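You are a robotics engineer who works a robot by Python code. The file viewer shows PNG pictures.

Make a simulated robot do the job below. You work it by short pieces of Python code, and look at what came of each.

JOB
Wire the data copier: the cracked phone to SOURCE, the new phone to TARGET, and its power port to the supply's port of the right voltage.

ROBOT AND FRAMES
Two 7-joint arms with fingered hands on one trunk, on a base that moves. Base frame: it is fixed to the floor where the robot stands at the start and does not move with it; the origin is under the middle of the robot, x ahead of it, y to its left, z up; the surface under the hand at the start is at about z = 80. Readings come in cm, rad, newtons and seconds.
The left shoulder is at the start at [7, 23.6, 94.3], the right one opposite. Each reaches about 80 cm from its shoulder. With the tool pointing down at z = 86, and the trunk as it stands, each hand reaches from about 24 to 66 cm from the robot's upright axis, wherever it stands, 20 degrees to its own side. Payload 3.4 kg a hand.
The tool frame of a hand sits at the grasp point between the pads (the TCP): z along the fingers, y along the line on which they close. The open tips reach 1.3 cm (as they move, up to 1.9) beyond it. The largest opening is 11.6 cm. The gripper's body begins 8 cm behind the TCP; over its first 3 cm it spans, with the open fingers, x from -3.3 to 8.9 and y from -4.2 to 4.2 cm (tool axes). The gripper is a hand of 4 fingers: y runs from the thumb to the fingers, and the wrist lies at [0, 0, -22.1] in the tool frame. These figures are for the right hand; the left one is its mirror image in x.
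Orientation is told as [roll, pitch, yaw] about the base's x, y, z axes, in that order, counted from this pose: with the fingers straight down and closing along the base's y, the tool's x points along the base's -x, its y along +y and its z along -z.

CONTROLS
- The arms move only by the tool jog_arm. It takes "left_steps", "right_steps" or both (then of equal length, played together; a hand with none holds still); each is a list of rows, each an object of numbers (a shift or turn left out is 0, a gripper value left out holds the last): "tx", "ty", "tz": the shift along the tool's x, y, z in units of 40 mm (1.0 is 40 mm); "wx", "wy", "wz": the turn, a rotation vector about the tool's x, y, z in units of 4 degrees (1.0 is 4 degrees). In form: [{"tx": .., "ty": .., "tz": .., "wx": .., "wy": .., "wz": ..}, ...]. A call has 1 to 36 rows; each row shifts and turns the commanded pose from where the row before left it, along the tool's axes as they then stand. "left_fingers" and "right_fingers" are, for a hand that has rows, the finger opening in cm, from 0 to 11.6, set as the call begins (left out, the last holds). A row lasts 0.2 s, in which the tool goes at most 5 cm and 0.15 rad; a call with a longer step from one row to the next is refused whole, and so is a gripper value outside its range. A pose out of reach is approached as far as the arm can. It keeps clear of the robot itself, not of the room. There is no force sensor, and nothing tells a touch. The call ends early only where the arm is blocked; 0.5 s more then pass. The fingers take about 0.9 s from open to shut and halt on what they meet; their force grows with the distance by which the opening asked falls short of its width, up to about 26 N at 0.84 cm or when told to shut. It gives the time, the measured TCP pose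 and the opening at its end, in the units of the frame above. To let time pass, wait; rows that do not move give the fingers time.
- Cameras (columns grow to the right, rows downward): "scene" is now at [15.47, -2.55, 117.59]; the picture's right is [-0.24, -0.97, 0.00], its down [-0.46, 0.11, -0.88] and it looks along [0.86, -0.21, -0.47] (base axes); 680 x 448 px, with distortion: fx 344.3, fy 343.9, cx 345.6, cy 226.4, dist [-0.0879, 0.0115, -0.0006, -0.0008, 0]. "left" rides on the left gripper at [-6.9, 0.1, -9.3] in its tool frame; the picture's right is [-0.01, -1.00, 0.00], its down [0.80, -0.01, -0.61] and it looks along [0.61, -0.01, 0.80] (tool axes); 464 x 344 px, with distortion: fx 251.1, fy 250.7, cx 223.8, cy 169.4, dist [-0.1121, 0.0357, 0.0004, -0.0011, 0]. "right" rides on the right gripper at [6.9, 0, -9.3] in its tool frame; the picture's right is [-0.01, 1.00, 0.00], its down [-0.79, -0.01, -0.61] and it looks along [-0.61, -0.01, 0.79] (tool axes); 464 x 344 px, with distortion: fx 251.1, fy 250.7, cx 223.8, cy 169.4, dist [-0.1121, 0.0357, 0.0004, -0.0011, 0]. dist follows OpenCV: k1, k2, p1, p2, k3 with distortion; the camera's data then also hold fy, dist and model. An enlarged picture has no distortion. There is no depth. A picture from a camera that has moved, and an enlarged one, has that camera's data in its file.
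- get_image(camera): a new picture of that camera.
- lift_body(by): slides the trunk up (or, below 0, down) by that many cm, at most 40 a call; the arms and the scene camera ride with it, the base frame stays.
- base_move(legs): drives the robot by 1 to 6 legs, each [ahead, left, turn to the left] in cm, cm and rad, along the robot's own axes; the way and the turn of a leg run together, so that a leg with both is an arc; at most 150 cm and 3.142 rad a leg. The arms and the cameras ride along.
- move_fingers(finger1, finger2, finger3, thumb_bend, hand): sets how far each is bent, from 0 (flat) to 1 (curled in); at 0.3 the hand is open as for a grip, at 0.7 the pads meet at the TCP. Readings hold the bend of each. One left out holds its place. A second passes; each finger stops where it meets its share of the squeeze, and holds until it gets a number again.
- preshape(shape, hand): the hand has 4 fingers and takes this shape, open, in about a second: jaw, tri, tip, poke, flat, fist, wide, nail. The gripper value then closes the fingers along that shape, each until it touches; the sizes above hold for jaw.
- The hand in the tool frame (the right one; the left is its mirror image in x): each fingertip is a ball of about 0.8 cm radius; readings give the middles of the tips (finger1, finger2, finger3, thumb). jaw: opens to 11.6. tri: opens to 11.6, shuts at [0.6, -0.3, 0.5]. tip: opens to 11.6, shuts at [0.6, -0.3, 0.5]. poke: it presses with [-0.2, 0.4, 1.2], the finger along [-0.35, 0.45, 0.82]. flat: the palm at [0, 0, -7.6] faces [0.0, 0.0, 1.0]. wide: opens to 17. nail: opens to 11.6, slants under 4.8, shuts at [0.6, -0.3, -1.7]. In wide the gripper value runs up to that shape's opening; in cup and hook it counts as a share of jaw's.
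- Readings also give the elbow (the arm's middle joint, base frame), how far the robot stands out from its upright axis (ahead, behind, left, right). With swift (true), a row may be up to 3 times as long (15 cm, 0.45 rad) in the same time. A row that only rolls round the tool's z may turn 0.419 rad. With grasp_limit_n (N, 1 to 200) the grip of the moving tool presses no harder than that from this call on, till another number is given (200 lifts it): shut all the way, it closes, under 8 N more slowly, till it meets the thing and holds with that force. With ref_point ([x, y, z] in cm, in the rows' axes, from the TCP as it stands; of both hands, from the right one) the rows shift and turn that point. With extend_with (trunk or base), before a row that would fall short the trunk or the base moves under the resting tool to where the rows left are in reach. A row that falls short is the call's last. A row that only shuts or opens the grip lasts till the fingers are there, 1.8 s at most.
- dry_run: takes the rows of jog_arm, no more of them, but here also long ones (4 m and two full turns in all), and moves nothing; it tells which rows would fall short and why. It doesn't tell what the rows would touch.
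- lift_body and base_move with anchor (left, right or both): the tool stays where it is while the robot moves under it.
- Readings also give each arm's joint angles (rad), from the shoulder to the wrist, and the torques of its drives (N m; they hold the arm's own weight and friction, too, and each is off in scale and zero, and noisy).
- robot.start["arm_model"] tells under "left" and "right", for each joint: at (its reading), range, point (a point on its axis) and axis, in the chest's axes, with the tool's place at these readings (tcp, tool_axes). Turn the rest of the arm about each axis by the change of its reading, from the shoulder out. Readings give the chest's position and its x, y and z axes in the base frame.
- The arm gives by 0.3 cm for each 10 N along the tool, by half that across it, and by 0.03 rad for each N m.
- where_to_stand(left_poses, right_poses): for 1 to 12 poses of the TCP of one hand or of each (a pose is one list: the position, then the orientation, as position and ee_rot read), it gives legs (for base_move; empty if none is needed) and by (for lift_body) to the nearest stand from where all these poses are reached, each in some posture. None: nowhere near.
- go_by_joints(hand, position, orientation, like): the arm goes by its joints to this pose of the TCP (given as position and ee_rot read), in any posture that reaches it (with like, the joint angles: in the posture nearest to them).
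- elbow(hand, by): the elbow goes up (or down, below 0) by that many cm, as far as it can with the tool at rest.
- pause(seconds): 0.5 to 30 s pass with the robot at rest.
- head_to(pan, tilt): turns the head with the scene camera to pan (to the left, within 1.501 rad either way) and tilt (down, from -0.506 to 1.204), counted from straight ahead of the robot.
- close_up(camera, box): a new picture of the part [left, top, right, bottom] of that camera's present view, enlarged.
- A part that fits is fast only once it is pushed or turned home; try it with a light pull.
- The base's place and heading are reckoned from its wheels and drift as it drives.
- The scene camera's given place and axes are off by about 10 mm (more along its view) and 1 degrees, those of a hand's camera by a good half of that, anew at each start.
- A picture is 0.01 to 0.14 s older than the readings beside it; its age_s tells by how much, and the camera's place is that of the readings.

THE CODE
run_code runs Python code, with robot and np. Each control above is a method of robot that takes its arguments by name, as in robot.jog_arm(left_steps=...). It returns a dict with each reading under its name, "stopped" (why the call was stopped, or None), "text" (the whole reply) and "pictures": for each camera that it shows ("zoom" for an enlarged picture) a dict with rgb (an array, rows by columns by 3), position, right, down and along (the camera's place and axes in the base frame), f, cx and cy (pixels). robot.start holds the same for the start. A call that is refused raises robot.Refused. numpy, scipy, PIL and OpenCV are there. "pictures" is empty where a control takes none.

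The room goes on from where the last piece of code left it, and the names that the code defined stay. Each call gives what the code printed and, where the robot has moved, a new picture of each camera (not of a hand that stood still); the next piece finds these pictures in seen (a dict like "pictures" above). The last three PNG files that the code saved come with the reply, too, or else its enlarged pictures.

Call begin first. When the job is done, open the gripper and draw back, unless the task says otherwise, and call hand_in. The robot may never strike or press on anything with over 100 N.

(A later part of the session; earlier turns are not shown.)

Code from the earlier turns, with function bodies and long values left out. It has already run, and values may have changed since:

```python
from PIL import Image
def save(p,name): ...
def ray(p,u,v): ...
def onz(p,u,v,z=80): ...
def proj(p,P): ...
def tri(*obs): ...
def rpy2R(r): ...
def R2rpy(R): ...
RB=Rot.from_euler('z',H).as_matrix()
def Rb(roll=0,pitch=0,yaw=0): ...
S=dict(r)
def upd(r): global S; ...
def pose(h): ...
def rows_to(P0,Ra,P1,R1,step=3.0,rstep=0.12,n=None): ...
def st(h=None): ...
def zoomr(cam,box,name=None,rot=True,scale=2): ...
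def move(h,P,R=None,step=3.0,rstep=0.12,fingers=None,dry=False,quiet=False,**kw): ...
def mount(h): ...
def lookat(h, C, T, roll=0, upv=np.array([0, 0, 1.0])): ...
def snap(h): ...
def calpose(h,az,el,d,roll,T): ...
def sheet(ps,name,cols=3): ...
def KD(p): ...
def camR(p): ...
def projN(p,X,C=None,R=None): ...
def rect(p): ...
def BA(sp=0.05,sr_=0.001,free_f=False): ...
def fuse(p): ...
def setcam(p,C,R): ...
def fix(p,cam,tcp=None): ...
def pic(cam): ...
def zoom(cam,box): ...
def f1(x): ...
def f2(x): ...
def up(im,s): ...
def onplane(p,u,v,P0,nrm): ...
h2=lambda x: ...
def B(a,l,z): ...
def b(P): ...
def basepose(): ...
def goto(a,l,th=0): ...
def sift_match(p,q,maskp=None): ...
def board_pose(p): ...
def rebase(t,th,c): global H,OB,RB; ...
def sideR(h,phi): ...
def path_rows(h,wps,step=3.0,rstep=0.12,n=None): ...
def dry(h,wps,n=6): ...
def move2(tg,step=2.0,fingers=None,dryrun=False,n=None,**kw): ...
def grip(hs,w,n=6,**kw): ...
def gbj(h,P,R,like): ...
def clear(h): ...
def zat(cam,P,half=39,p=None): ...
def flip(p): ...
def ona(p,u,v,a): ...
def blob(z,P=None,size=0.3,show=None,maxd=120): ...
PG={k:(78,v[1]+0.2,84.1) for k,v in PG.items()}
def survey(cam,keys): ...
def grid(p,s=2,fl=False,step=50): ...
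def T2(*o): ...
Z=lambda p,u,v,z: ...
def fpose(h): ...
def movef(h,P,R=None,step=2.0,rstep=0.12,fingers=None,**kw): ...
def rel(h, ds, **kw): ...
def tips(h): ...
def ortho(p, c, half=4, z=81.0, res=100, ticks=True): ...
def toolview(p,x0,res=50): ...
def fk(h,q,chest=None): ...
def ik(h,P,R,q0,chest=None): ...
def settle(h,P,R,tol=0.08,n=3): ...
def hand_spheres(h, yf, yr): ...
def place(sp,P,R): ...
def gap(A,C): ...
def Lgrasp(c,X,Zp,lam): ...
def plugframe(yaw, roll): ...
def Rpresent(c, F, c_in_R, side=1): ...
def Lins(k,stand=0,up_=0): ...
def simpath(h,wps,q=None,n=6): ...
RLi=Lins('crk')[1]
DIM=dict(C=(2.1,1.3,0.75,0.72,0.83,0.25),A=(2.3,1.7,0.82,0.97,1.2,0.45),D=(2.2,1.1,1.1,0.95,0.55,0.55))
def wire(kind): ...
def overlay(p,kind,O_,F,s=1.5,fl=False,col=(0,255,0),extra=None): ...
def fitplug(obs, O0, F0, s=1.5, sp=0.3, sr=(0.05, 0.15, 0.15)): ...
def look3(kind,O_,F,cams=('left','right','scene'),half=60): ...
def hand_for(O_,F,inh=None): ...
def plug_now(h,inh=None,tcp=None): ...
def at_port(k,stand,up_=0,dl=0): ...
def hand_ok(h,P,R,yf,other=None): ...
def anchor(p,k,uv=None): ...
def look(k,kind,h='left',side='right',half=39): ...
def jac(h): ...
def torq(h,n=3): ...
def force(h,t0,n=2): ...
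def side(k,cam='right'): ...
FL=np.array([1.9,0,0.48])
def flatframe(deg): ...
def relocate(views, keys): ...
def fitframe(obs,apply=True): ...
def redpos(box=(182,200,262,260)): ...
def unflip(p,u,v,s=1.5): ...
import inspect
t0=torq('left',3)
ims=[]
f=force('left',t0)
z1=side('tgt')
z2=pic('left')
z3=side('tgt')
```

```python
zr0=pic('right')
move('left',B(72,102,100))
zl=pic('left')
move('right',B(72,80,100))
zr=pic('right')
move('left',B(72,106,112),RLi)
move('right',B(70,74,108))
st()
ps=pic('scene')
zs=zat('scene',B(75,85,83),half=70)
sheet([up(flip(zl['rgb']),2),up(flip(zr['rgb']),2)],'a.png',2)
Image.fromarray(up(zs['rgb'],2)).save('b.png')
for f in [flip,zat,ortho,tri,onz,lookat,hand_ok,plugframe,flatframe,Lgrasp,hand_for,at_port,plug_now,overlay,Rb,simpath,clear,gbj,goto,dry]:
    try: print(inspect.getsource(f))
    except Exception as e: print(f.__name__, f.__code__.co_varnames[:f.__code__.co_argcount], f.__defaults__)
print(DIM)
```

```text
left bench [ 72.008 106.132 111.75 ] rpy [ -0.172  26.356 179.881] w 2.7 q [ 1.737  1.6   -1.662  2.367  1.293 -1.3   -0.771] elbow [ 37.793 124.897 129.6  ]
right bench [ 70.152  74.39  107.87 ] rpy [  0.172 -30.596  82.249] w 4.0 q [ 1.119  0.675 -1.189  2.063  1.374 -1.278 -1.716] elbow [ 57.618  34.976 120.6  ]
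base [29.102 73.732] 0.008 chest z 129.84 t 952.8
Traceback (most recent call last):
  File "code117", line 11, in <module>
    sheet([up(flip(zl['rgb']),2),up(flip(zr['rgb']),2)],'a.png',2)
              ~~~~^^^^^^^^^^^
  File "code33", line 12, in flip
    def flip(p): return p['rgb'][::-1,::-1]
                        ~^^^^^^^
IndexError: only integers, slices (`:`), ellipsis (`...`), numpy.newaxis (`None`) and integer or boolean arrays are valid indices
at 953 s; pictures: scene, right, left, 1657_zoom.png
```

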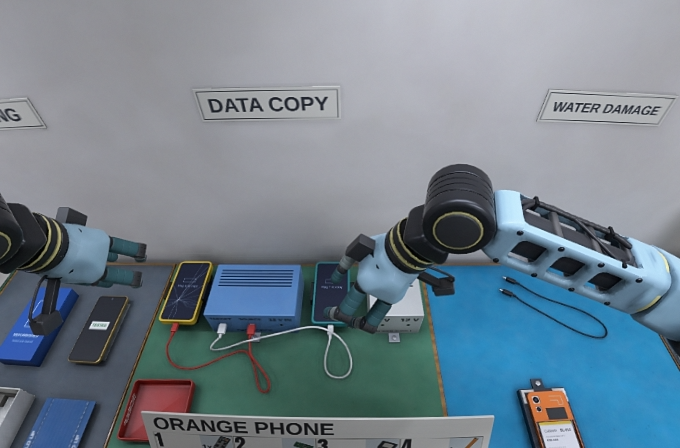

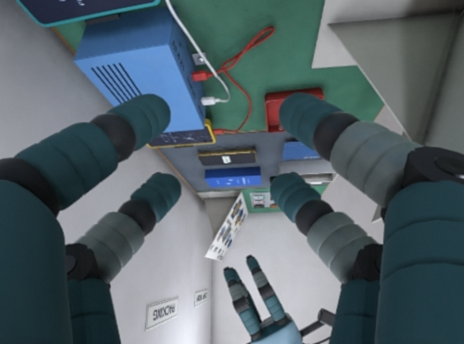

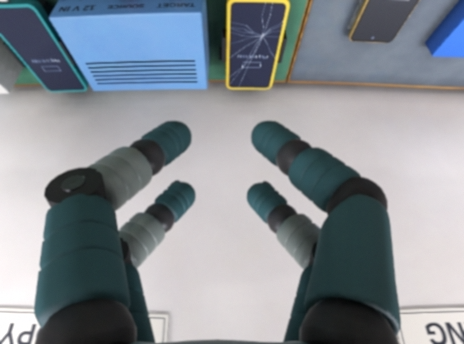

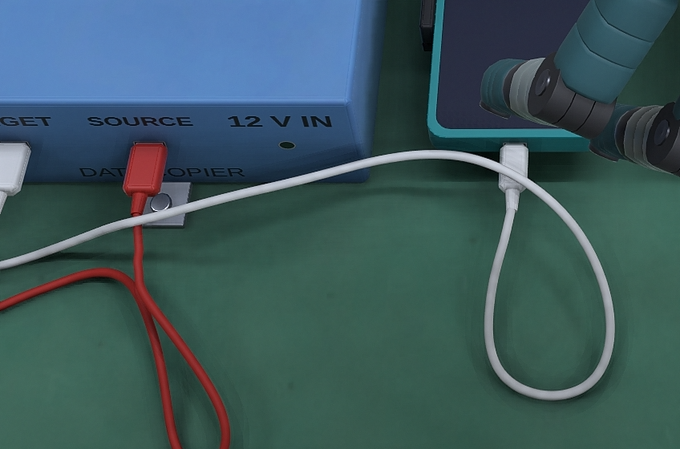

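```python
sheet([up(flip(zl),2),up(flip(zr),2)],'a.png',2)
Image.fromarray(up(flip(zr0),2)).save('b.png')
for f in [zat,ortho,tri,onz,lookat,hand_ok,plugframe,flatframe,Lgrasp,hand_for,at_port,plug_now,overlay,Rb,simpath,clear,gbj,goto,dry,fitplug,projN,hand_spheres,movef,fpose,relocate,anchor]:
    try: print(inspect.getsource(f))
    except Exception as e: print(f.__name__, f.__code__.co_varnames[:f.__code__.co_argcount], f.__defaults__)
print(DIM)
```

```text
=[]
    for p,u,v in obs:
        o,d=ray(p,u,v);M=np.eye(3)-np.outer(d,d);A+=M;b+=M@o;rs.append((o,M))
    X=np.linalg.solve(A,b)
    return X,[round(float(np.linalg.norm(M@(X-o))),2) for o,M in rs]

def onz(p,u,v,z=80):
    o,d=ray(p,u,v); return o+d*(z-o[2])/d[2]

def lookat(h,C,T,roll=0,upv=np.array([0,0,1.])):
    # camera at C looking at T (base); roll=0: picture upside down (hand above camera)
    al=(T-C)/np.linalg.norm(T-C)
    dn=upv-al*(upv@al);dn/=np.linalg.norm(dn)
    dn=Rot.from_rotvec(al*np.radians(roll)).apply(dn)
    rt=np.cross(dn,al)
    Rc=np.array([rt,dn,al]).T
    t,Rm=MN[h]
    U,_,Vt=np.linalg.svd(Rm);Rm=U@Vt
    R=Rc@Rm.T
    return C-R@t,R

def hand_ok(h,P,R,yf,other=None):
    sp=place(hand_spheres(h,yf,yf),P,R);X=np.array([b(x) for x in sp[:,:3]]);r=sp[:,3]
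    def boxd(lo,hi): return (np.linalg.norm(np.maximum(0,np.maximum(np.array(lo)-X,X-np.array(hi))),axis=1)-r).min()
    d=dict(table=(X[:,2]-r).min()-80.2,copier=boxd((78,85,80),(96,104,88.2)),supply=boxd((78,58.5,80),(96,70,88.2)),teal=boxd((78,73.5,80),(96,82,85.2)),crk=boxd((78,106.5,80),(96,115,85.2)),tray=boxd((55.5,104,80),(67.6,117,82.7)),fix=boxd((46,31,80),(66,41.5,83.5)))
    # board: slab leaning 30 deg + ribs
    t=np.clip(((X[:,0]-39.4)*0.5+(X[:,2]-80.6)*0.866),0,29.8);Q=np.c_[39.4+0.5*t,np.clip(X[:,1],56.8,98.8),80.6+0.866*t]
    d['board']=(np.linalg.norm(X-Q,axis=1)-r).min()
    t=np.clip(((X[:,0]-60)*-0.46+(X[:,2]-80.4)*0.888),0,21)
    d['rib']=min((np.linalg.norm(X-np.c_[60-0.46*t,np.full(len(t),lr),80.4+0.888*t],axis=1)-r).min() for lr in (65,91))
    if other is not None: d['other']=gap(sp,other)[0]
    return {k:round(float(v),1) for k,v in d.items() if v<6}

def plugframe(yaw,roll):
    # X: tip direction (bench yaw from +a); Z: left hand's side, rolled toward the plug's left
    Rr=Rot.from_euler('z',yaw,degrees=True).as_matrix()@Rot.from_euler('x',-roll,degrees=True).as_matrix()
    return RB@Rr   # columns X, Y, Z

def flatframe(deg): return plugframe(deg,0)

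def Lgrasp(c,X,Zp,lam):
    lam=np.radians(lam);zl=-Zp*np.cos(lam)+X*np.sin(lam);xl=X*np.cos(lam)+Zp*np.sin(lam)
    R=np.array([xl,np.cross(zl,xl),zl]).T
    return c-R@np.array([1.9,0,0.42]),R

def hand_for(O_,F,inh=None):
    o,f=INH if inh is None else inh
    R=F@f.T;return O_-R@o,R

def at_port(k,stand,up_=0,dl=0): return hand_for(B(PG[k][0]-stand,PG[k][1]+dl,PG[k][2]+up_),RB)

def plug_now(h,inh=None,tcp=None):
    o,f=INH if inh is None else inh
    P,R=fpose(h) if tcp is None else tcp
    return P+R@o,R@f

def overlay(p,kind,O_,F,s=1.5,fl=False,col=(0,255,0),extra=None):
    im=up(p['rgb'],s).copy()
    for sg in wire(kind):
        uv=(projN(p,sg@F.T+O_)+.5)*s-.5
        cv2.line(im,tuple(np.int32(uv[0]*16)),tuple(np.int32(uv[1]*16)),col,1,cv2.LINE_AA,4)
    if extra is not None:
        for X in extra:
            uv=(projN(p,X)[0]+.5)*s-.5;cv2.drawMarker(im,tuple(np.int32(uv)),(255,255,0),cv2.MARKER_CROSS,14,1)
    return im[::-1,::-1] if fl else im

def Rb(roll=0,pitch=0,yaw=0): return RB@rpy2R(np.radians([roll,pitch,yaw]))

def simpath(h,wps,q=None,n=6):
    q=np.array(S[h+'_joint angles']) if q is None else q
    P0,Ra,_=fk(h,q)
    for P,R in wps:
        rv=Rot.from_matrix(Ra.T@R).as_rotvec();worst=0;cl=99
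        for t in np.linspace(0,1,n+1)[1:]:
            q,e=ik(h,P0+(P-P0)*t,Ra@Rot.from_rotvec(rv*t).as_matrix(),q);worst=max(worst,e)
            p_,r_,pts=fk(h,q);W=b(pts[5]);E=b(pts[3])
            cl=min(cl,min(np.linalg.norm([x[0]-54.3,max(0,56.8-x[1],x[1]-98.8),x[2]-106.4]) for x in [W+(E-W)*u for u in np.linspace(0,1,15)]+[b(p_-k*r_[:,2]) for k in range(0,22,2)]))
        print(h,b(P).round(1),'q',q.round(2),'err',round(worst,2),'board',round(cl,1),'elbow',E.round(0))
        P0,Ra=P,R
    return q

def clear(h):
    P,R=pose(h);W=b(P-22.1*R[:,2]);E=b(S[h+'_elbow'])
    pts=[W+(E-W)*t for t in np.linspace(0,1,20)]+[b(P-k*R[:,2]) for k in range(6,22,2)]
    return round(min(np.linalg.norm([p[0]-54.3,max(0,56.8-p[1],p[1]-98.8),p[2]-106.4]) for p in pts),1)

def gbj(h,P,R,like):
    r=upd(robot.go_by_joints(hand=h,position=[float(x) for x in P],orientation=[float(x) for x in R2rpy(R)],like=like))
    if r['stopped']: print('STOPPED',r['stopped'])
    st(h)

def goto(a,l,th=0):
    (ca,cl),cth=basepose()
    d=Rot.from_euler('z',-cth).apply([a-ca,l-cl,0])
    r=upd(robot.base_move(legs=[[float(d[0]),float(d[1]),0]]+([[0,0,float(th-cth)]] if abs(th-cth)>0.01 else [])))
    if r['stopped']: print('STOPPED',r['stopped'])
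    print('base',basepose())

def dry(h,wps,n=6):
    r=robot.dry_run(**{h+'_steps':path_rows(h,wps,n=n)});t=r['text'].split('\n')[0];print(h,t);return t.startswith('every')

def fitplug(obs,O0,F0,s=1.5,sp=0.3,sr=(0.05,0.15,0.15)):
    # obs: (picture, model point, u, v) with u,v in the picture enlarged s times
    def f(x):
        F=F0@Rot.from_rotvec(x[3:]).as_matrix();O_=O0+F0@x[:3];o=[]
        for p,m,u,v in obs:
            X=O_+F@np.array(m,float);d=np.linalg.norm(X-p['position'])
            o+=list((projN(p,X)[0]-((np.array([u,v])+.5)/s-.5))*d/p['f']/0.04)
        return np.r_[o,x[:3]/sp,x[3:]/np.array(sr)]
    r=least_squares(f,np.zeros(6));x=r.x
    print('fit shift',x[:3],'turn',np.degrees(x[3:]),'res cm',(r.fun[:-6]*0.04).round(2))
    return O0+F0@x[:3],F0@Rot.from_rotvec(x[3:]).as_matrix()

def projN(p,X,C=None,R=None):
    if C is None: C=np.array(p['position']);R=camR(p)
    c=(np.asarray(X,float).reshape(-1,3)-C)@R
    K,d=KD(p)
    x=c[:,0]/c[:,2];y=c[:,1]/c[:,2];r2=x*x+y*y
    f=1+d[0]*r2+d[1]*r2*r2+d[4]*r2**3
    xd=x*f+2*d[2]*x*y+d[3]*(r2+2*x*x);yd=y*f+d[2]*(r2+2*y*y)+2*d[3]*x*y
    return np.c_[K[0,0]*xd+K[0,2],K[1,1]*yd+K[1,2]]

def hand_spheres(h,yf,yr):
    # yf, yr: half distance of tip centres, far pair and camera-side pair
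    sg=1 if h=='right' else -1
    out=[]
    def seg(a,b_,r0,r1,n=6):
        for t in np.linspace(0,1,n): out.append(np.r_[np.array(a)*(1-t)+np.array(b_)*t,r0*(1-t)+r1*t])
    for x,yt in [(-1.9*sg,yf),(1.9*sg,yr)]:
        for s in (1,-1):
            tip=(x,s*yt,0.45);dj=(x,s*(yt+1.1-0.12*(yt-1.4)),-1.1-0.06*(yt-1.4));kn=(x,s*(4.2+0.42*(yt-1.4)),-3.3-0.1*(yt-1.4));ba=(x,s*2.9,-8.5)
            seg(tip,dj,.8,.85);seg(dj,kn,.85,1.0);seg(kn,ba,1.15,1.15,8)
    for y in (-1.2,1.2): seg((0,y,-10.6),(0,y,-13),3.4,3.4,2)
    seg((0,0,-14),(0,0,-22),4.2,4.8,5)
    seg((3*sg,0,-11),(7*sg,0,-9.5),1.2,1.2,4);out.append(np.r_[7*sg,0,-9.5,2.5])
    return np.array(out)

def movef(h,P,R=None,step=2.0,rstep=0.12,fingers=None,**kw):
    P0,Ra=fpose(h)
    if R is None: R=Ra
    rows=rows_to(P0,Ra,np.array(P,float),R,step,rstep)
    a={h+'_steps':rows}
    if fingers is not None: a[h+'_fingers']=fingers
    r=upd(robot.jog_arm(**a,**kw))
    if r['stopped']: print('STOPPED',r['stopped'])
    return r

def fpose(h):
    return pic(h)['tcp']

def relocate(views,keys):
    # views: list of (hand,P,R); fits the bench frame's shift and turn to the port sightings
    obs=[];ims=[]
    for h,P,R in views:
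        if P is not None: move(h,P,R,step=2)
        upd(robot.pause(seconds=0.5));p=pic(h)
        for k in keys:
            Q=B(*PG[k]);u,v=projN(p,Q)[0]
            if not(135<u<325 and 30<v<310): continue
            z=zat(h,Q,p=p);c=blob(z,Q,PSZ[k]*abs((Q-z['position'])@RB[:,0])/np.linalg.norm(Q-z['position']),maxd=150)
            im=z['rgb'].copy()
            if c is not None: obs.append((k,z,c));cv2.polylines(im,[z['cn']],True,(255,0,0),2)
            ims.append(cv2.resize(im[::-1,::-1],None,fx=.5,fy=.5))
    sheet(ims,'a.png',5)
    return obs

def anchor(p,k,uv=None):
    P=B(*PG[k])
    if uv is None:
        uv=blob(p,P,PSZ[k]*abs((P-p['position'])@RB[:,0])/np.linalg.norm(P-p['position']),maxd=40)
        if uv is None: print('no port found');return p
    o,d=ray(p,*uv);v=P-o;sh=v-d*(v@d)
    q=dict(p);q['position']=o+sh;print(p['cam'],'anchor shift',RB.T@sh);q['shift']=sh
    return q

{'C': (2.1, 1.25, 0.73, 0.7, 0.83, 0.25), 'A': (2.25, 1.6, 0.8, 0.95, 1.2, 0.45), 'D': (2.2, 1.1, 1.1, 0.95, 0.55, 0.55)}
at 953 s; pictures: a.png, b.png
```

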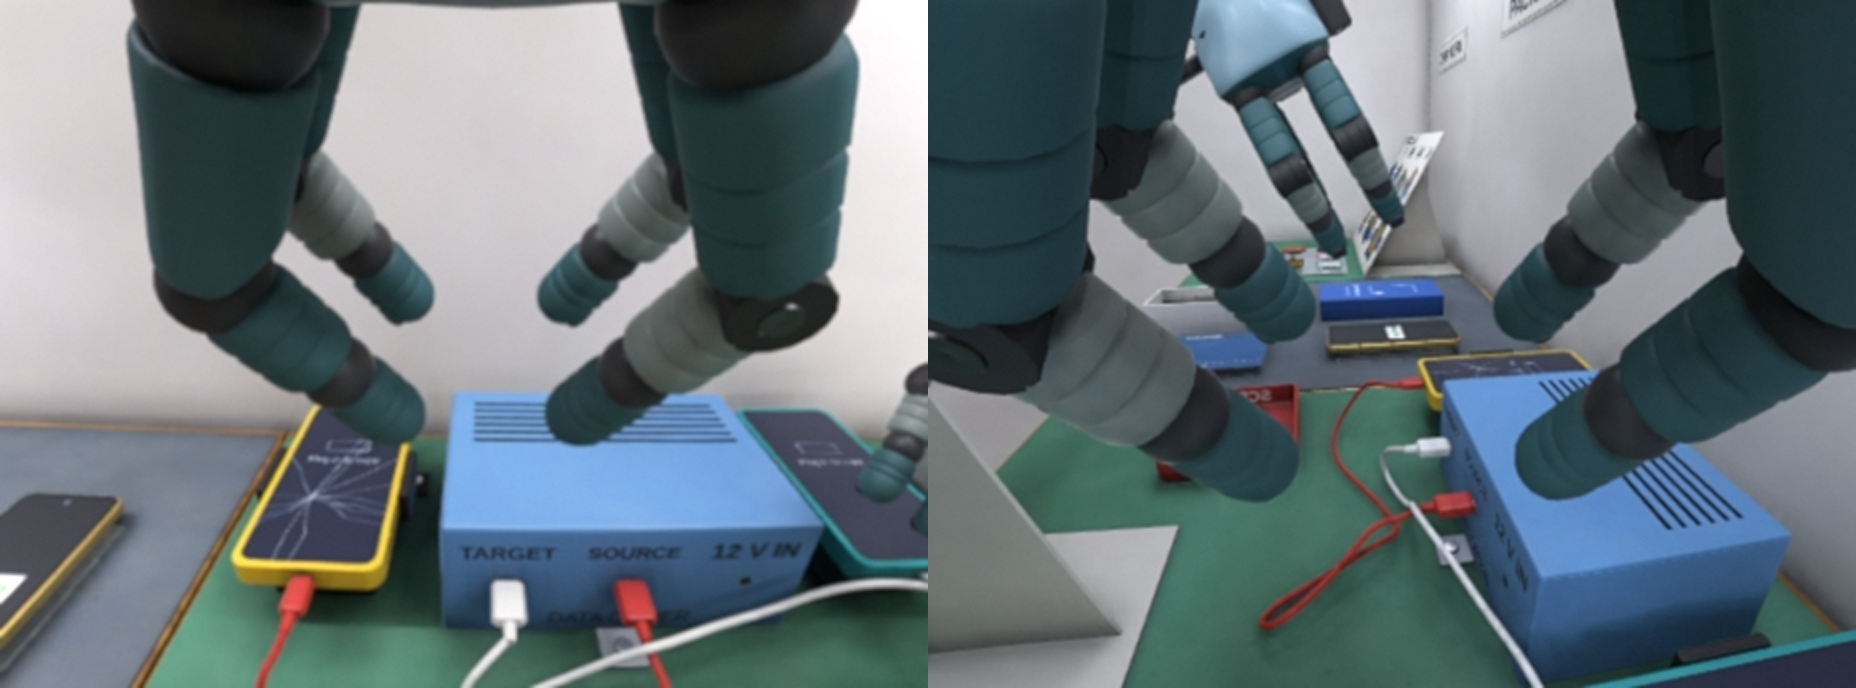

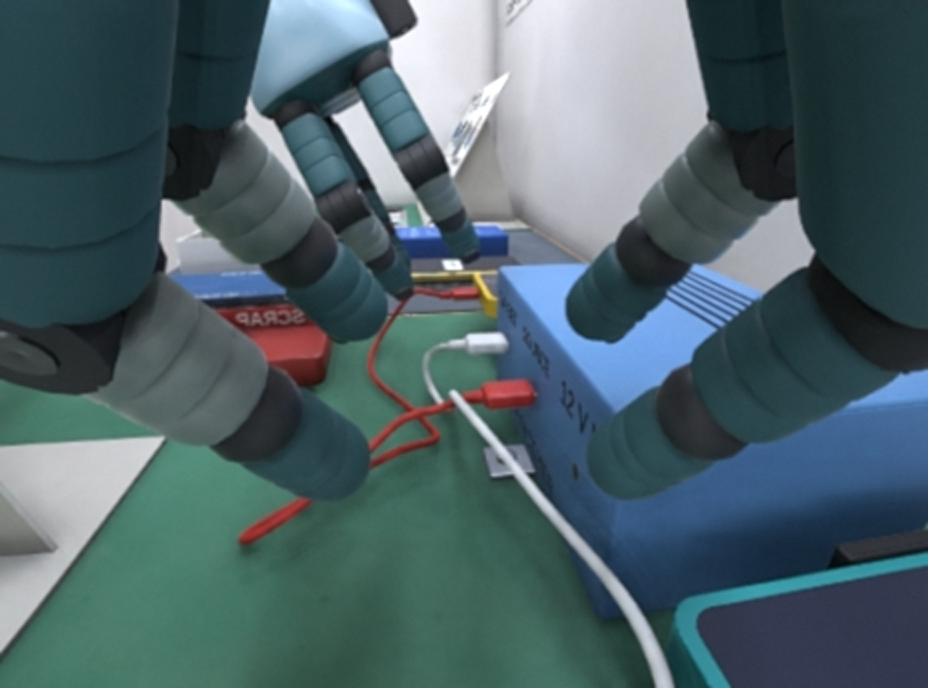

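```python
from scipy.ndimage import distance_transform_edt, map_coordinates
def whitemask(p,thr=150,sat=45):
    im=p['rgb'].astype(int);return (im.min(2)>thr)&((im.max(2)-im.min(2))<sat)
def ridge(p,**k):
    m=whitemask(p,**k);return distance_transform_edt(m)-distance_transform_edt(~m)
def cord3d(pa,pts,others,zs_=np.arange(80.2,87.5,0.05)):
    rs=[ridge(o) for o in others];out=[]
    for u,v in pts:
        X=np.array([onz(pa,u,v,z) for z in zs_]);line=[]
        for o,r in zip(others,rs):
            uv=projN(o,X);s=map_coordinates(r,[uv[:,1],uv[:,0]],order=1,cval=-99)
            i=s.argmax();line.append((b(X[i]).round(2).tolist(),round(float(s[i]),1)))
        print(u,v,line)
m=whitemask(zs)
pts=[]
for u in range(20,560,35):
    vv=np.where(m[145:275,u])[0]+145
    if len(vv): 
        g=np.split(vv,np.where(np.diff(vv)>1)[0]+1);g=[x for x in g if 5<len(x)<20]
        if g: pts.append((u,float(g[-1].mean())))
cord3d(zs,pts,[zr0,zr])
```

```text
125 222.0 [([74.33, 94.49, 84.0], 0.8), ([76.05, 95.69, 80.2], 1.6)]
160 213.5 [([74.31, 92.77, 84.9], 1.8), ([76.04, 93.87, 81.15], 1.9)]
195 205.0 [([74.59, 91.25, 85.15], 2.2), ([76.66, 92.47, 80.7], 1.7)]
230 195.5 [([75.08, 89.84, 85.05], 2.2), ([77.14, 90.93, 80.7], 2.0)]
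265 187.5 [([75.58, 88.43, 84.8], 2.8), ([77.37, 89.28, 81.05], 1.9)]
300 179.5 [([75.88, 86.91, 84.95], 2.6), ([77.77, 87.71, 81.05], 1.5)]
335 170.0 [([76.63, 85.54, 84.35], 2.1), ([78.55, 86.25, 80.45], 1.6)]
370 161.0 [([77.24, 84.09, 84.0], 2.2), ([78.21, 84.4, 82.05], 2.2)]
405 155.0 [([79.4, 83.04, 80.3], 3.0), ([77.59, 82.56, 83.9], 1.2)]
440 154.0 [([78.23, 81.11, 82.75], 3.6), ([75.86, 80.59, 87.45], -5.9)]
475 158.5 [([76.57, 79.24, 85.65], -3.8), ([79.29, 79.72, 80.2], -99.0)]
545 196.0 [([77.44, 76.35, 80.2], -99.0), ([77.44, 76.35, 80.2], -99.0)]
at 953 s; pictures: none, as the robot has not moved
```

```python
print({k:v for k,v in S.items() if 'stand' in k or 'out' in k or 'extent' in k})
Rc=Rb(0,4,180);print(Rc.round(2), RLi.round(2))
def LF(a,l,z,R=Rc): return B(a,l,z)-R@np.array(FL)
for w in [(76.4,89.6,90),(76.5,89.6,83.2),(73,87.5,82),(69.5,86,81.6)]:
    print(w,hand_ok('left',LF(*w),Rc,1.0))
simpath('left',[(LF(75,92,100),Rc),(LF(76.4,89.6,90),Rc),(LF(76.5,89.6,83.2),Rc),(LF(73,87.5,82),Rc),(LF(69.5,86,81.6),Rc)])
Pv,Rv=lookat('right',B(72.5,68,96),B(76,89,84));print(b(Pv),hand_ok('right',Pv,Rv,2.8,other=place(hand_spheres('left',1,1),LF(69.5,86,81.6),Rc)))
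simpath('right',[(Pv,Rv)])
print(S['text'] if 'text' in S else S.keys())
```

```text
{'stands out': [47.2, 26.3, 57.6, 45.4], 'left hand out of reach, approached as far as the arm can': 'row 10 (row 10: joint 1, 6 at its end (1 is at the shoulder); short by 0.7 cm and 0.0 rad)', "left joints allow a turn about the tool's z of": [2.094, -3.665], "right joints allow a turn about the tool's z of": [5.061, -1.222], 'right hand out of reach, approached as far as the arm can': "row 14 (row 14: the arm would meet the robot's body; short by 0.6 cm and 0.0 rad)"}
[[ 0.88 -0.46  0.06]
 [-0.46 -0.89 -0.03]
 [ 0.07  0.   -1.  ]] [[ 0.8  -0.46  0.39]
 [-0.41 -0.89 -0.2 ]
 [ 0.44 -0.   -0.9 ]]
(76.4, 89.6, 90) {'copier': 1.6}
(76.5, 89.6, 83.2) {'table': 2.0, 'copier': 0.6, 'teal': 3.2}
(73, 87.5, 82) {'table': 0.8, 'copier': 4.1, 'teal': 4.3}
(69.5, 86, 81.6) {'table': 0.4, 'rib': 4.4}
left [ 73.1  92.  100.3] q [ 1.54  0.89 -1.77  1.98  1.4  -1.35 -0.46] err 0.0 board 17.4 elbow [ 55. 117. 129.]
left [74.5 89.6 90.3] q [ 1.36  0.71 -1.85  1.75  1.25 -1.16 -0.44] err 0.0 board 16.5 elbow [ 58. 113. 124.]
left [74.6 89.6 83.5] q [ 1.23  0.62 -1.89  1.57  1.18 -1.04 -0.46] err 0.0 board 13.4 elbow [ 58. 111. 121.]
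left [71.1 87.5 82.3] q [ 1.2   0.61 -1.92  1.66  1.09 -1.04 -0.32] err 0.0 board 11.2 elbow [ 58. 111. 120.]
left [67.6 86.  81.9] q [ 1.17  0.6  -1.95  1.76  1.   -1.07 -0.19] err 0.0 board 9.2 elbow [ 58. 111. 120.]
[73.87  76.27  90.902] {'supply': 3.8, 'teal': 4.0, 'other': 3.2}
right [73.9 76.3 90.9] q [ 0.96  0.44 -1.4   1.6   1.15 -1.09 -1.88] err 0.0 board 13.0 elbow [ 58.  41. 115.]
clock: 952.8
left_position: [114.09, 60.49, 111.75]
left_ee_rot: [-0.003, 0.46, 2.656]
left_gripper_width: 2.7
left_shape: jaw
left_bend: [0.61, 0.6, 0.61, 0.61]
left_fingertips: [[-1.84, 2.12, 0.44], [1.88, 2.15, 0.58], [1.91, -2.13, 0.37], [-1.94, -2.23, 0.53]]
left_joint angles: [1.737, 1.6, -1.662, 2.367, 1.293, -1.3, -0.771]
left_joint torques: [3.99, -1.4, 6.74, -0.87, -0.42, 0.17, -0.05]
left_elbow: [92.52, 93.01, 129.6]
right_position: [97.69, 33.25, 107.87]
right_ee_rot: [0.003, -0.534, 0.952]
right_gripper_width: 4.0
right_shape: jaw
right_bend: [0.56, 0.56, 0.56, 0.56]
right_fingertips: [[1.87, 2.78, 0.52], [-1.96, 2.85, 0.56], [-1.87, -2.78, 0.54], [1.86, -2.84, 0.44]]
right_joint angles: [1.119, 0.675, -1.189, 2.063, 1.374, -1.278, -1.716]
right_joint torques: [15.66, 1.13, 5.01, 1.06, 0.08, 0.4, -0.09]
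right_elbow: [68.27, 4.18, 120.6]
right joints allow a turn about the tool's z of: [5.061, -1.222]
trunk travel left (down, up): [-80.5, 13.5]
robot x, y, heading: [61.04, 51.75, -0.476]
stands out: [47.2, 26.3, 57.6, 45.4]
chest position: [61.39, 51.67, 129.84]
chest axes: [[0.8872, -0.4613, -0.0021], [0.4613, 0.8872, -0.0008], [0.0022, -0.0002, 1.0]]
head pan, tilt: [0.002, 0.801]
at 953 s; pictures: none, as the robot has not moved
```

```python
Pv,Rv=lookat('right',B(72.5,65,97),B(76,89,84))
move('right',Pv+[0,0,8],Rv);move('right',Pv,Rv,step=2)
move('left',LF(75,94,102),Rc,fingers=0.5)
move('left',LF(76.3,89.6,92),Rc,step=2)
move('left',LF(76.4,89.6,86.5),Rc,step=1)
settle('left',LF(76.4,89.6,86.5),Rc)
z=zat('right',B(76,89,85),half=75);pl=pic('left')
sheet([up(flip(z),2),up(flip(pl),2)],'a.png',2);st()
```

```text
left err [0.011 0.037 0.03 ] [-0.093 -0.198  0.058]
left bench [74.402 89.634 86.84 ] rpy [   0.115    4.24  -179.948] w 0.48 q [ 1.36   0.668 -1.957  1.695  1.237 -1.052 -0.414] elbow [ 58.288 112.493 123.83 ]
right bench [73.692 73.369 91.81 ] rpy [  0.115 -24.523  82.077] w 4.0 q [ 0.953  0.56  -1.377  1.705  1.182 -1.086 -1.927] elbow [ 56.638  37.962 116.03 ]
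base [29.102 73.732] 0.008 chest z 129.67 t 962.6
at 963 s; pictures: scene, right, left, a.png
```

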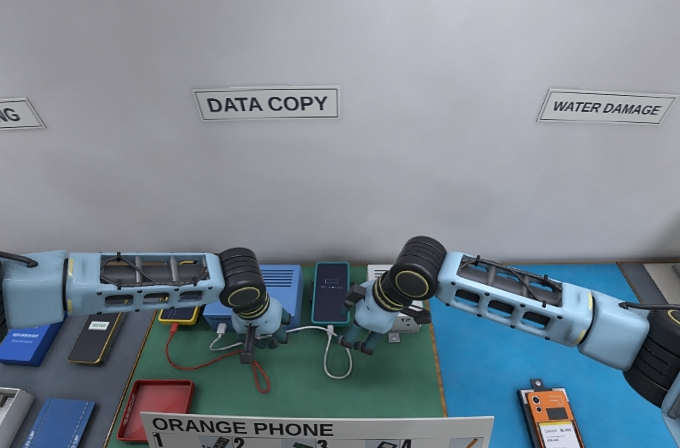

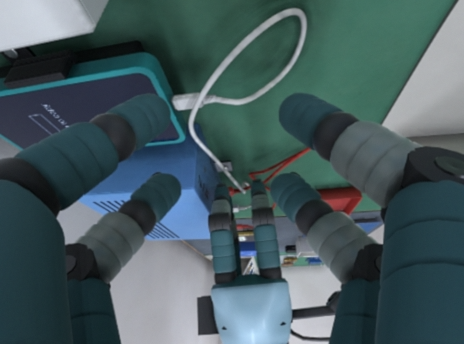

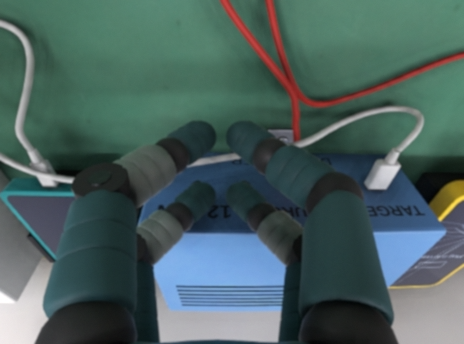

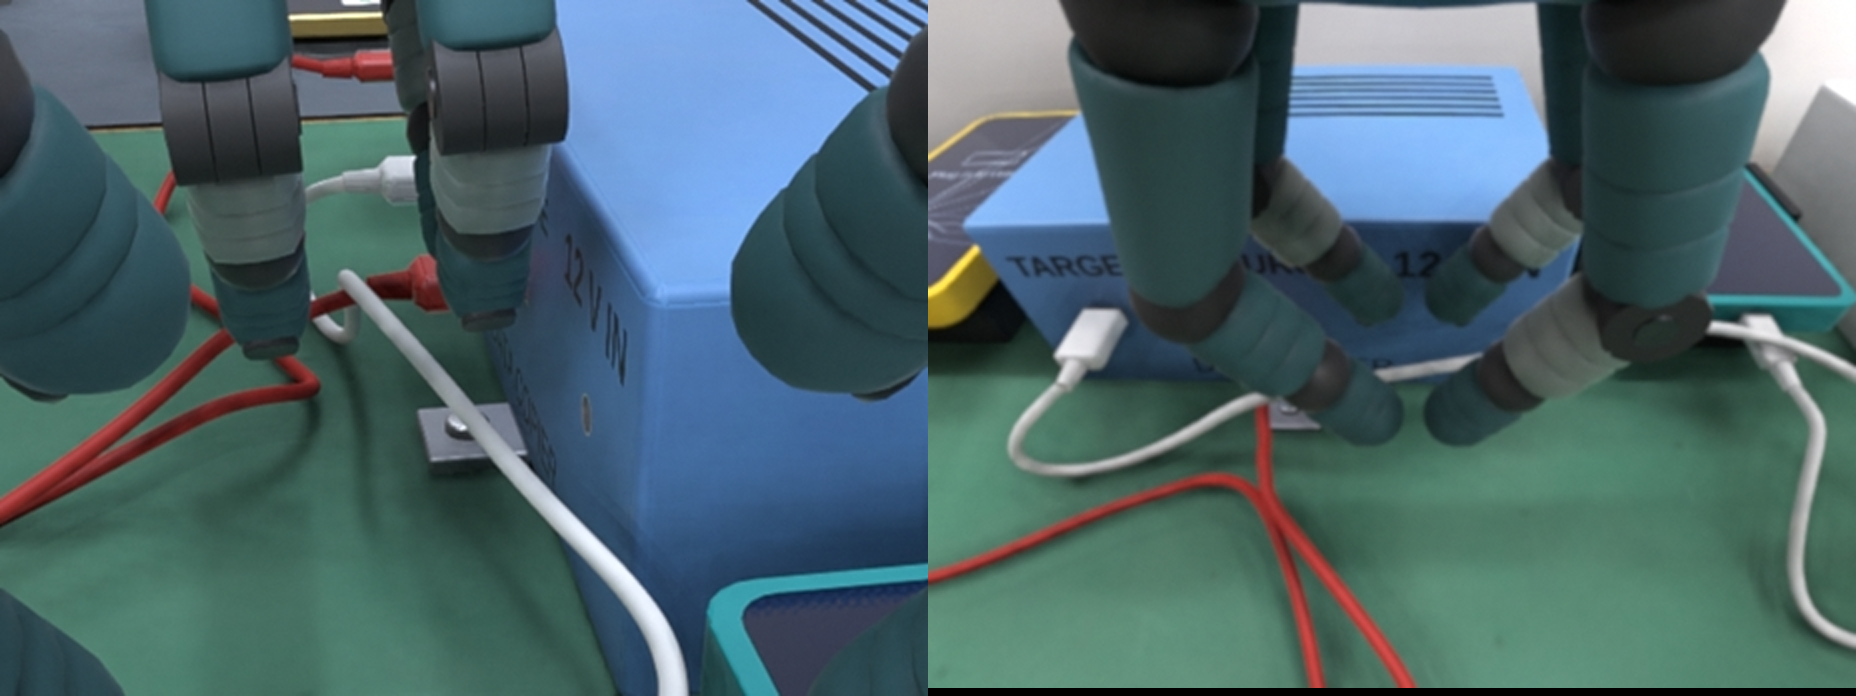

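```python
ims=[]
move('left',LF(76.45,89.4,83.4),Rc,step=0.6)
ims.append(flip(zat('right',B(75,86,84),half=85)))
move('left',LF(75,88.2,82.6),Rc,step=0.5)
move('left',LF(73.5,86.8,82.2),Rc,step=0.5)
ims.append(flip(zat('right',B(75,86,84),half=85)))
sheet([up(i,2) for i in ims],'a.png',2)
zs=zat('scene',B(73,85,83),half=70);Image.fromarray(up(zs['rgb'],1.5)).save('b.png')
```

```text
at 968 s; pictures: scene, left, a.png, b.png
```

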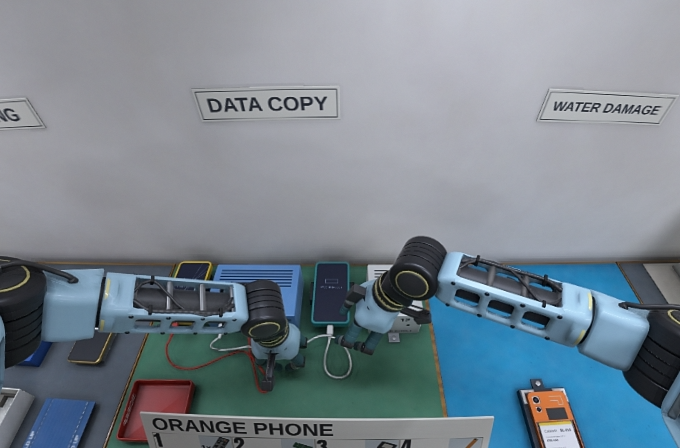

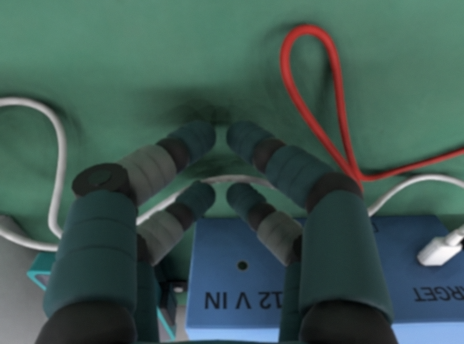

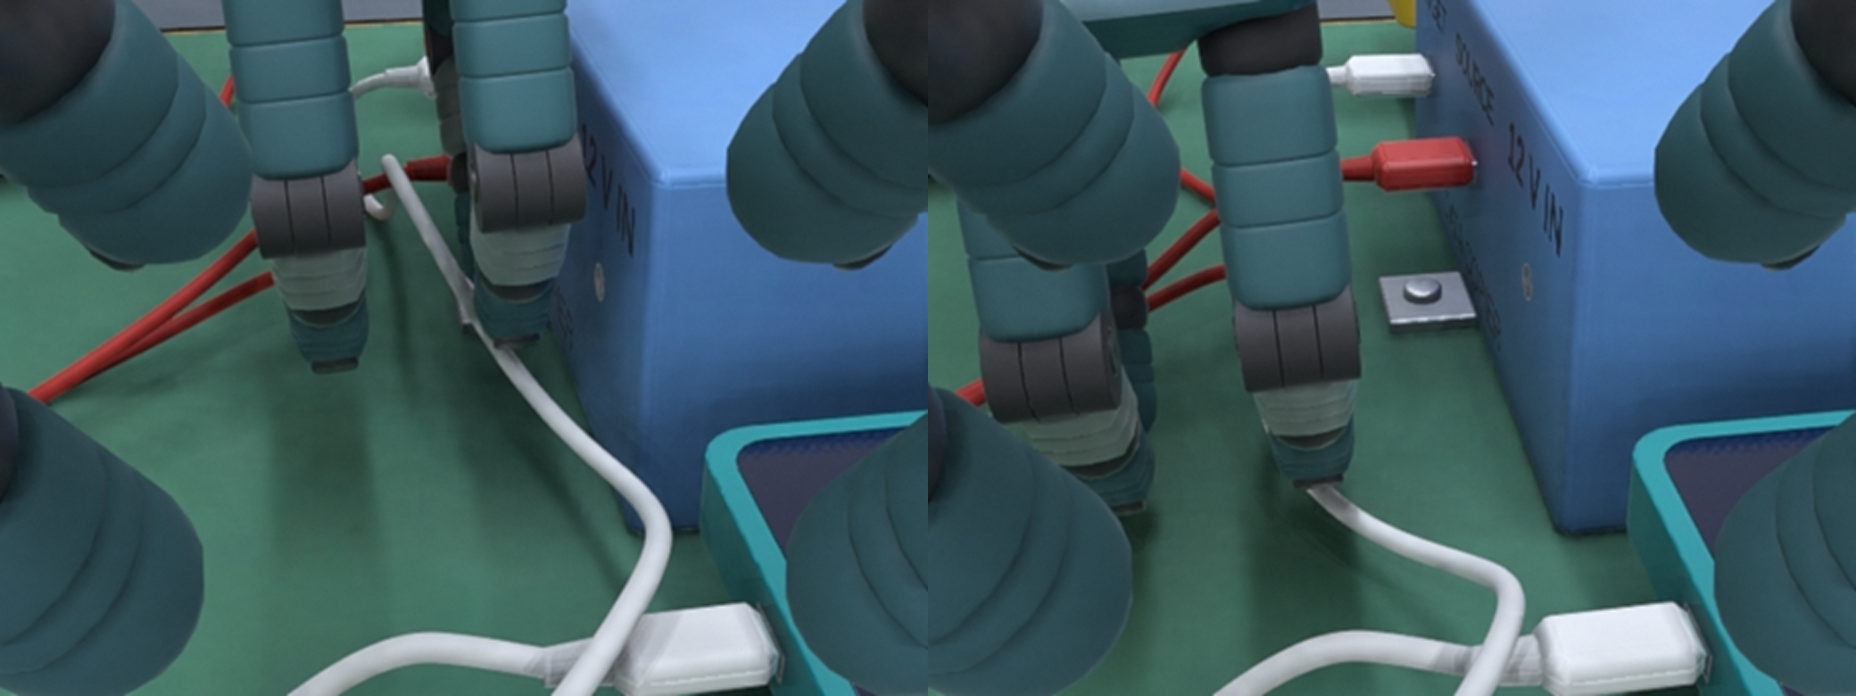

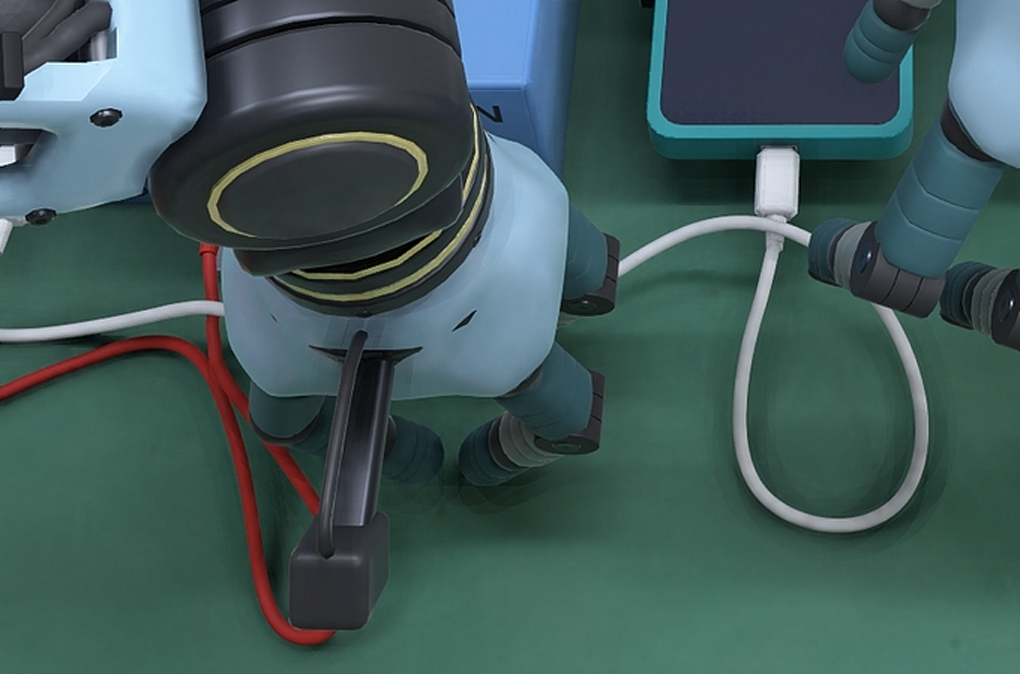

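```python
ims=[]
move('left',LF(72.9,86.4,81.25),Rc,step=0.4)
ims.append(flip(zat('right',B(74,85,83),half=85)))
move('left',LF(69.5,85.3,81.15),Rc,step=0.5)
ims.append(flip(pic('left')))
zs1=zat('scene',B(73,85,83),half=70)
move('left',LF(70.3,85.3,82.2),Rc,step=0.5)
move('left',LF(70.5,85.3,88),Rc,step=1)
move('left',LF(72,98,102),Rc)
zr1=pic('right')
sheet([up(i,2) for i in ims],'a.png',2)
zs=zat('scene',B(73,85,83),half=70);sheet([up(zs1['rgb'],1.4),up(zs['rgb'],1.4)],'b.png',2)
```

```text
at 976 s; pictures: scene, left, a.png, b.png
```

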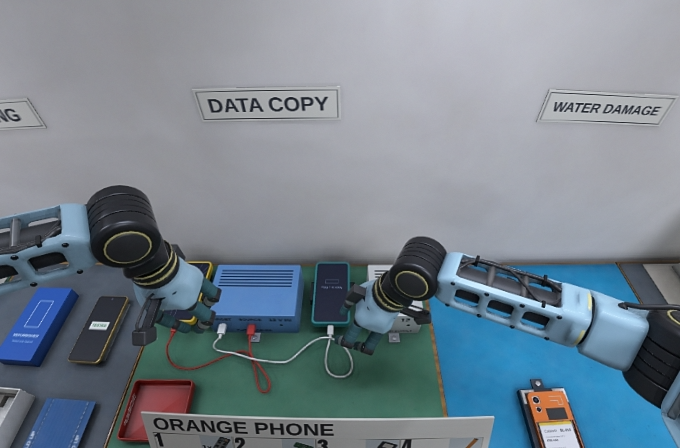

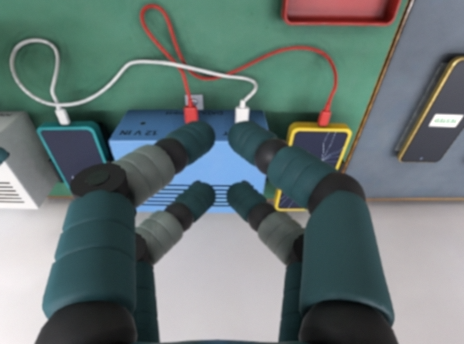

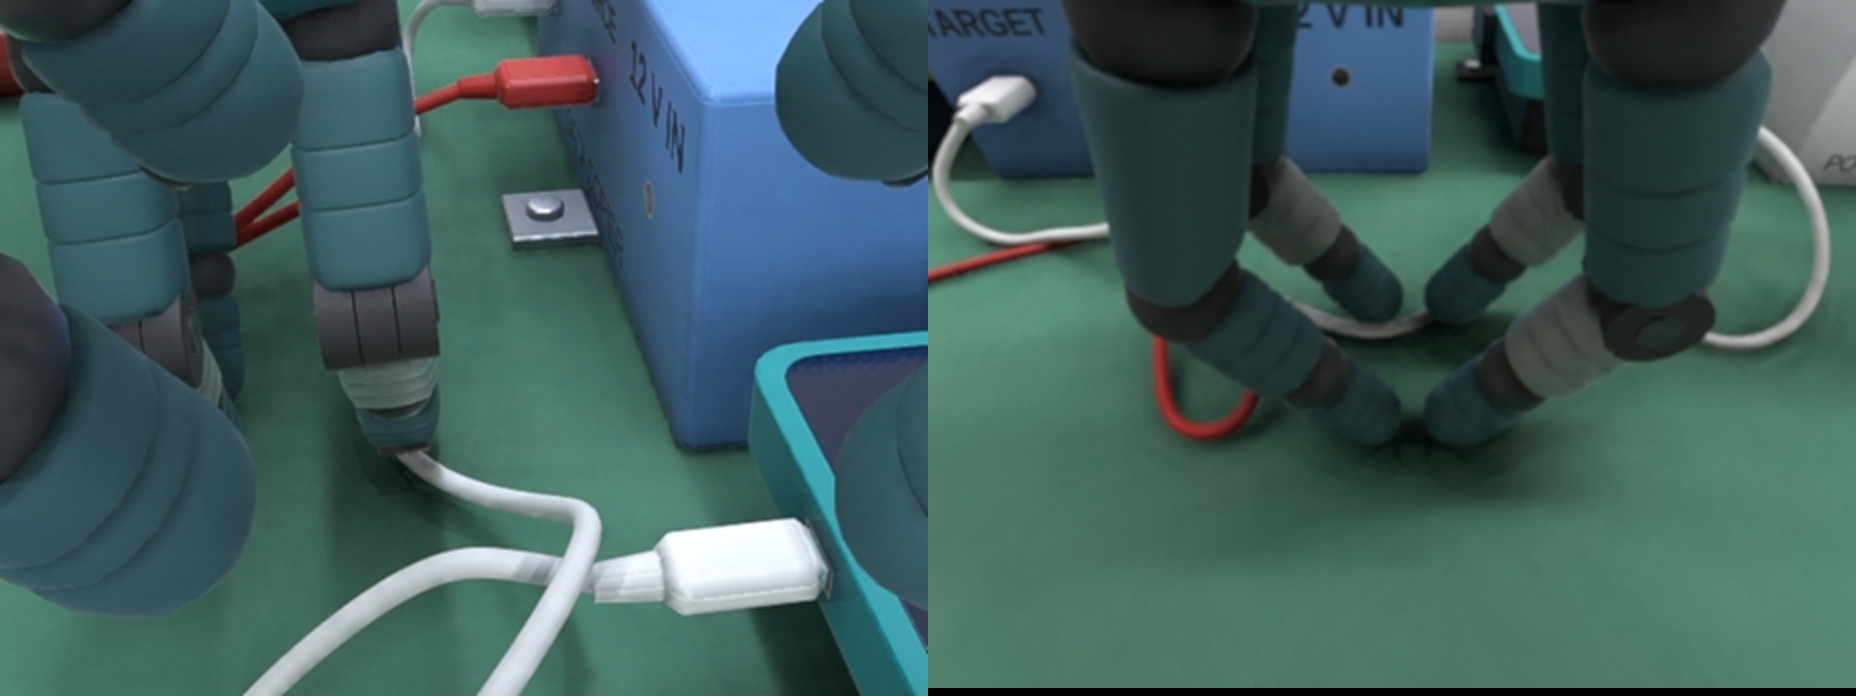

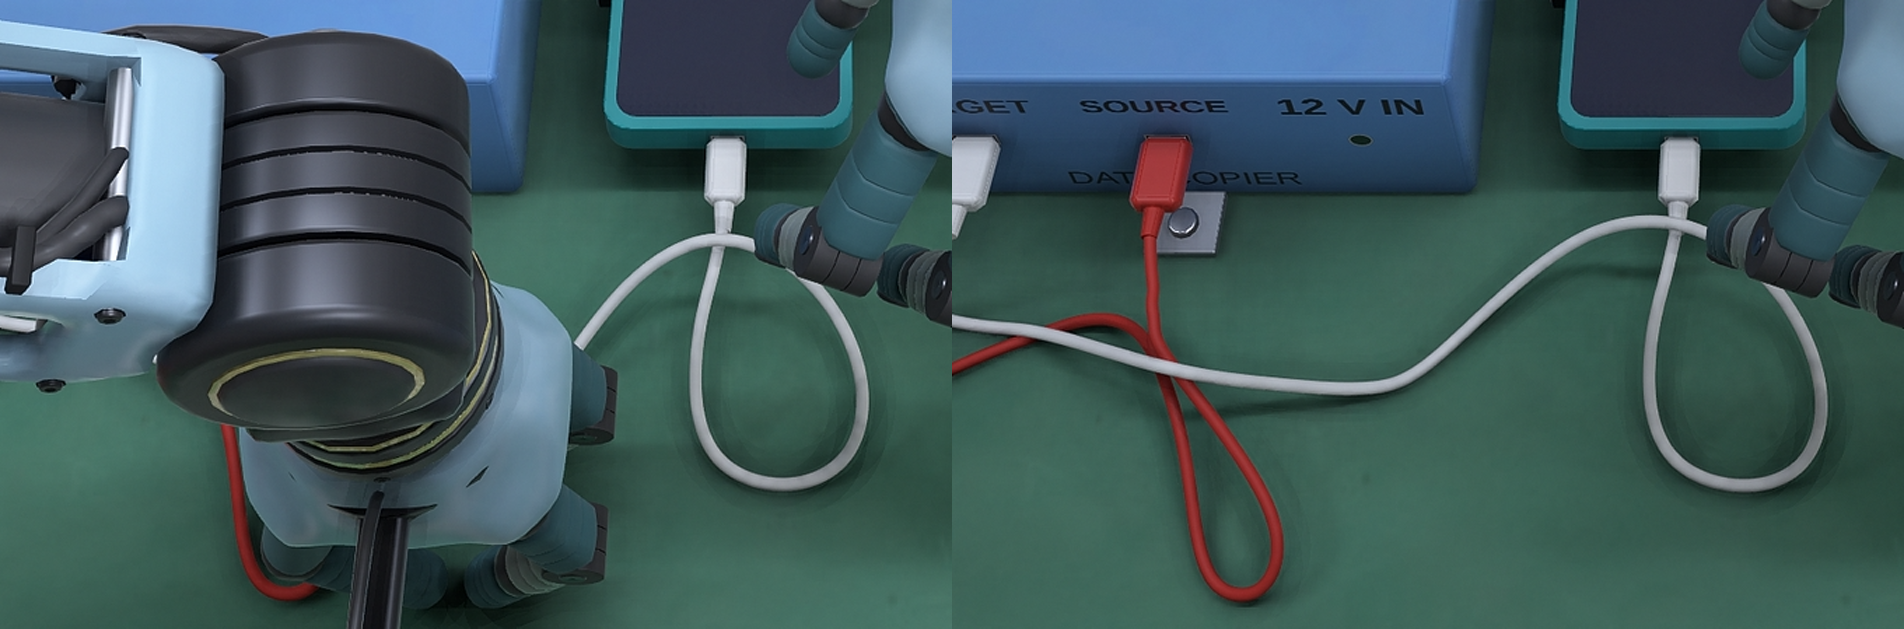

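```python
move('right',B(72,72,100))
Rr0=Rb(0,-10,0)
simpath('right',[(B(70,62,100),Rr0),(B(72,45,100),Rb(0,-10,20)),(B(84,35,92),Rb(0,0,55)),(B(85,35,81.5),Rb(0,0,55))])
print(Rr0.round(2), (RB.T@Rr0).round(2))
move('right',B(69,62,100),Rr0)
pr=pic('right')
z1=zat('right',B(78,64,84),half=60)
z2=zat('scene',B(84,27,80),half=70)
sheet([up(flip(z1),1.5),up(z2['rgb'],1.5)],'a.png',2)
st('right')
```

```text
right [ 70.  62. 100.] q [ 0.96  0.74 -1.21  2.13  0.99 -1.68 -0.31] err 0.0 board 14.4 elbow [ 55.  34. 118.]
right [ 72.  45. 100.] q [ 0.9   1.31 -1.11  2.1   1.26 -1.33 -1.14] err 0.0 board 14.7 elbow [ 45.  25. 125.]
right [84. 35. 92.] q [ 1.05  0.84 -1.2   1.08  1.29 -1.38 -2.33] err 0.0 board 23.2 elbow [ 54.  32. 121.]
right [85.  35.  81.5] q [ 0.98  0.52 -1.22  0.49  1.29 -1.15 -2.59] err 0.0 board 20.7 elbow [ 58.  39. 117.]
[[-0.87  0.46  0.15]
 [ 0.46  0.89 -0.08]
 [-0.17  0.   -0.98]] [[-0.98  0.    0.17]
 [-0.    1.    0.  ]
 [-0.17  0.   -0.98]]
right bench [ 69.064  62.05  100.09 ] rpy [  0.172 -10.084  -0.028] w 4.0 q [ 0.977  0.759 -1.236  2.182  0.997 -1.679 -0.274] elbow [ 54.795  33.448 118.25 ]
base [29.102 73.732] 0.008 chest z 129.65 t 980.9
at 981 s; pictures: scene, right
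```

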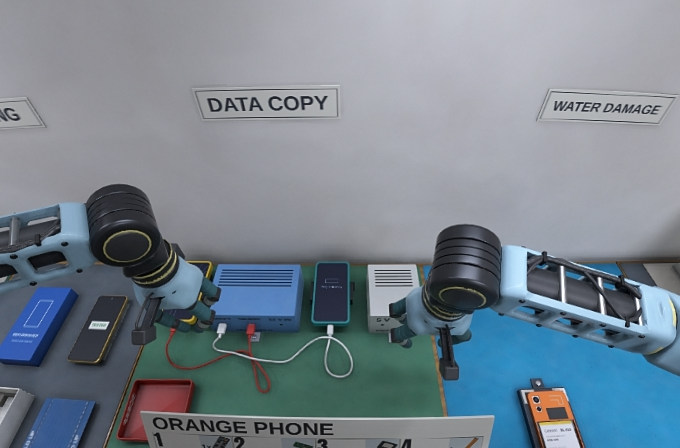

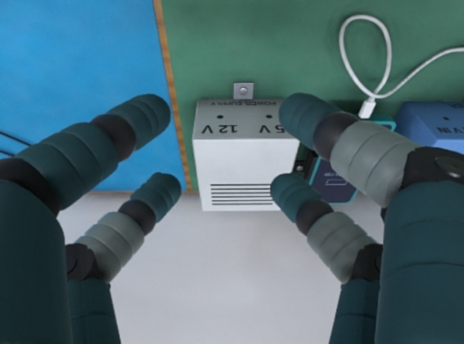

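```python
sheet([up(flip(z1),1.3),up(z2['rgb'],1.3)],'a.png',2)
Rv1=Rb(0,0,45)
move('right',B(74,45,100),Rb(0,-5,20))
move('right',B(82,33,92),Rv1,step=2)
upd(robot.pause(seconds=0.5))
p1=pic('right');zz1=zat('right',B(87.5,36,80.7),half=70)
Image.fromarray(up(flip(zz1),2)).save('b.png')
st('right')
```

```text
right bench [81.935 33.321 91.86 ] rpy [-0.     0.115 45.235] w 4.0 q [ 0.99   0.942 -1.162  1.201  1.286 -1.382 -2.142] elbow [ 52.097  29.637 120.61 ]
base [29.102 73.732] 0.008 chest z 129.68 t 986.4
at 986 s; pictures: scene, right, a.png, b.png
```

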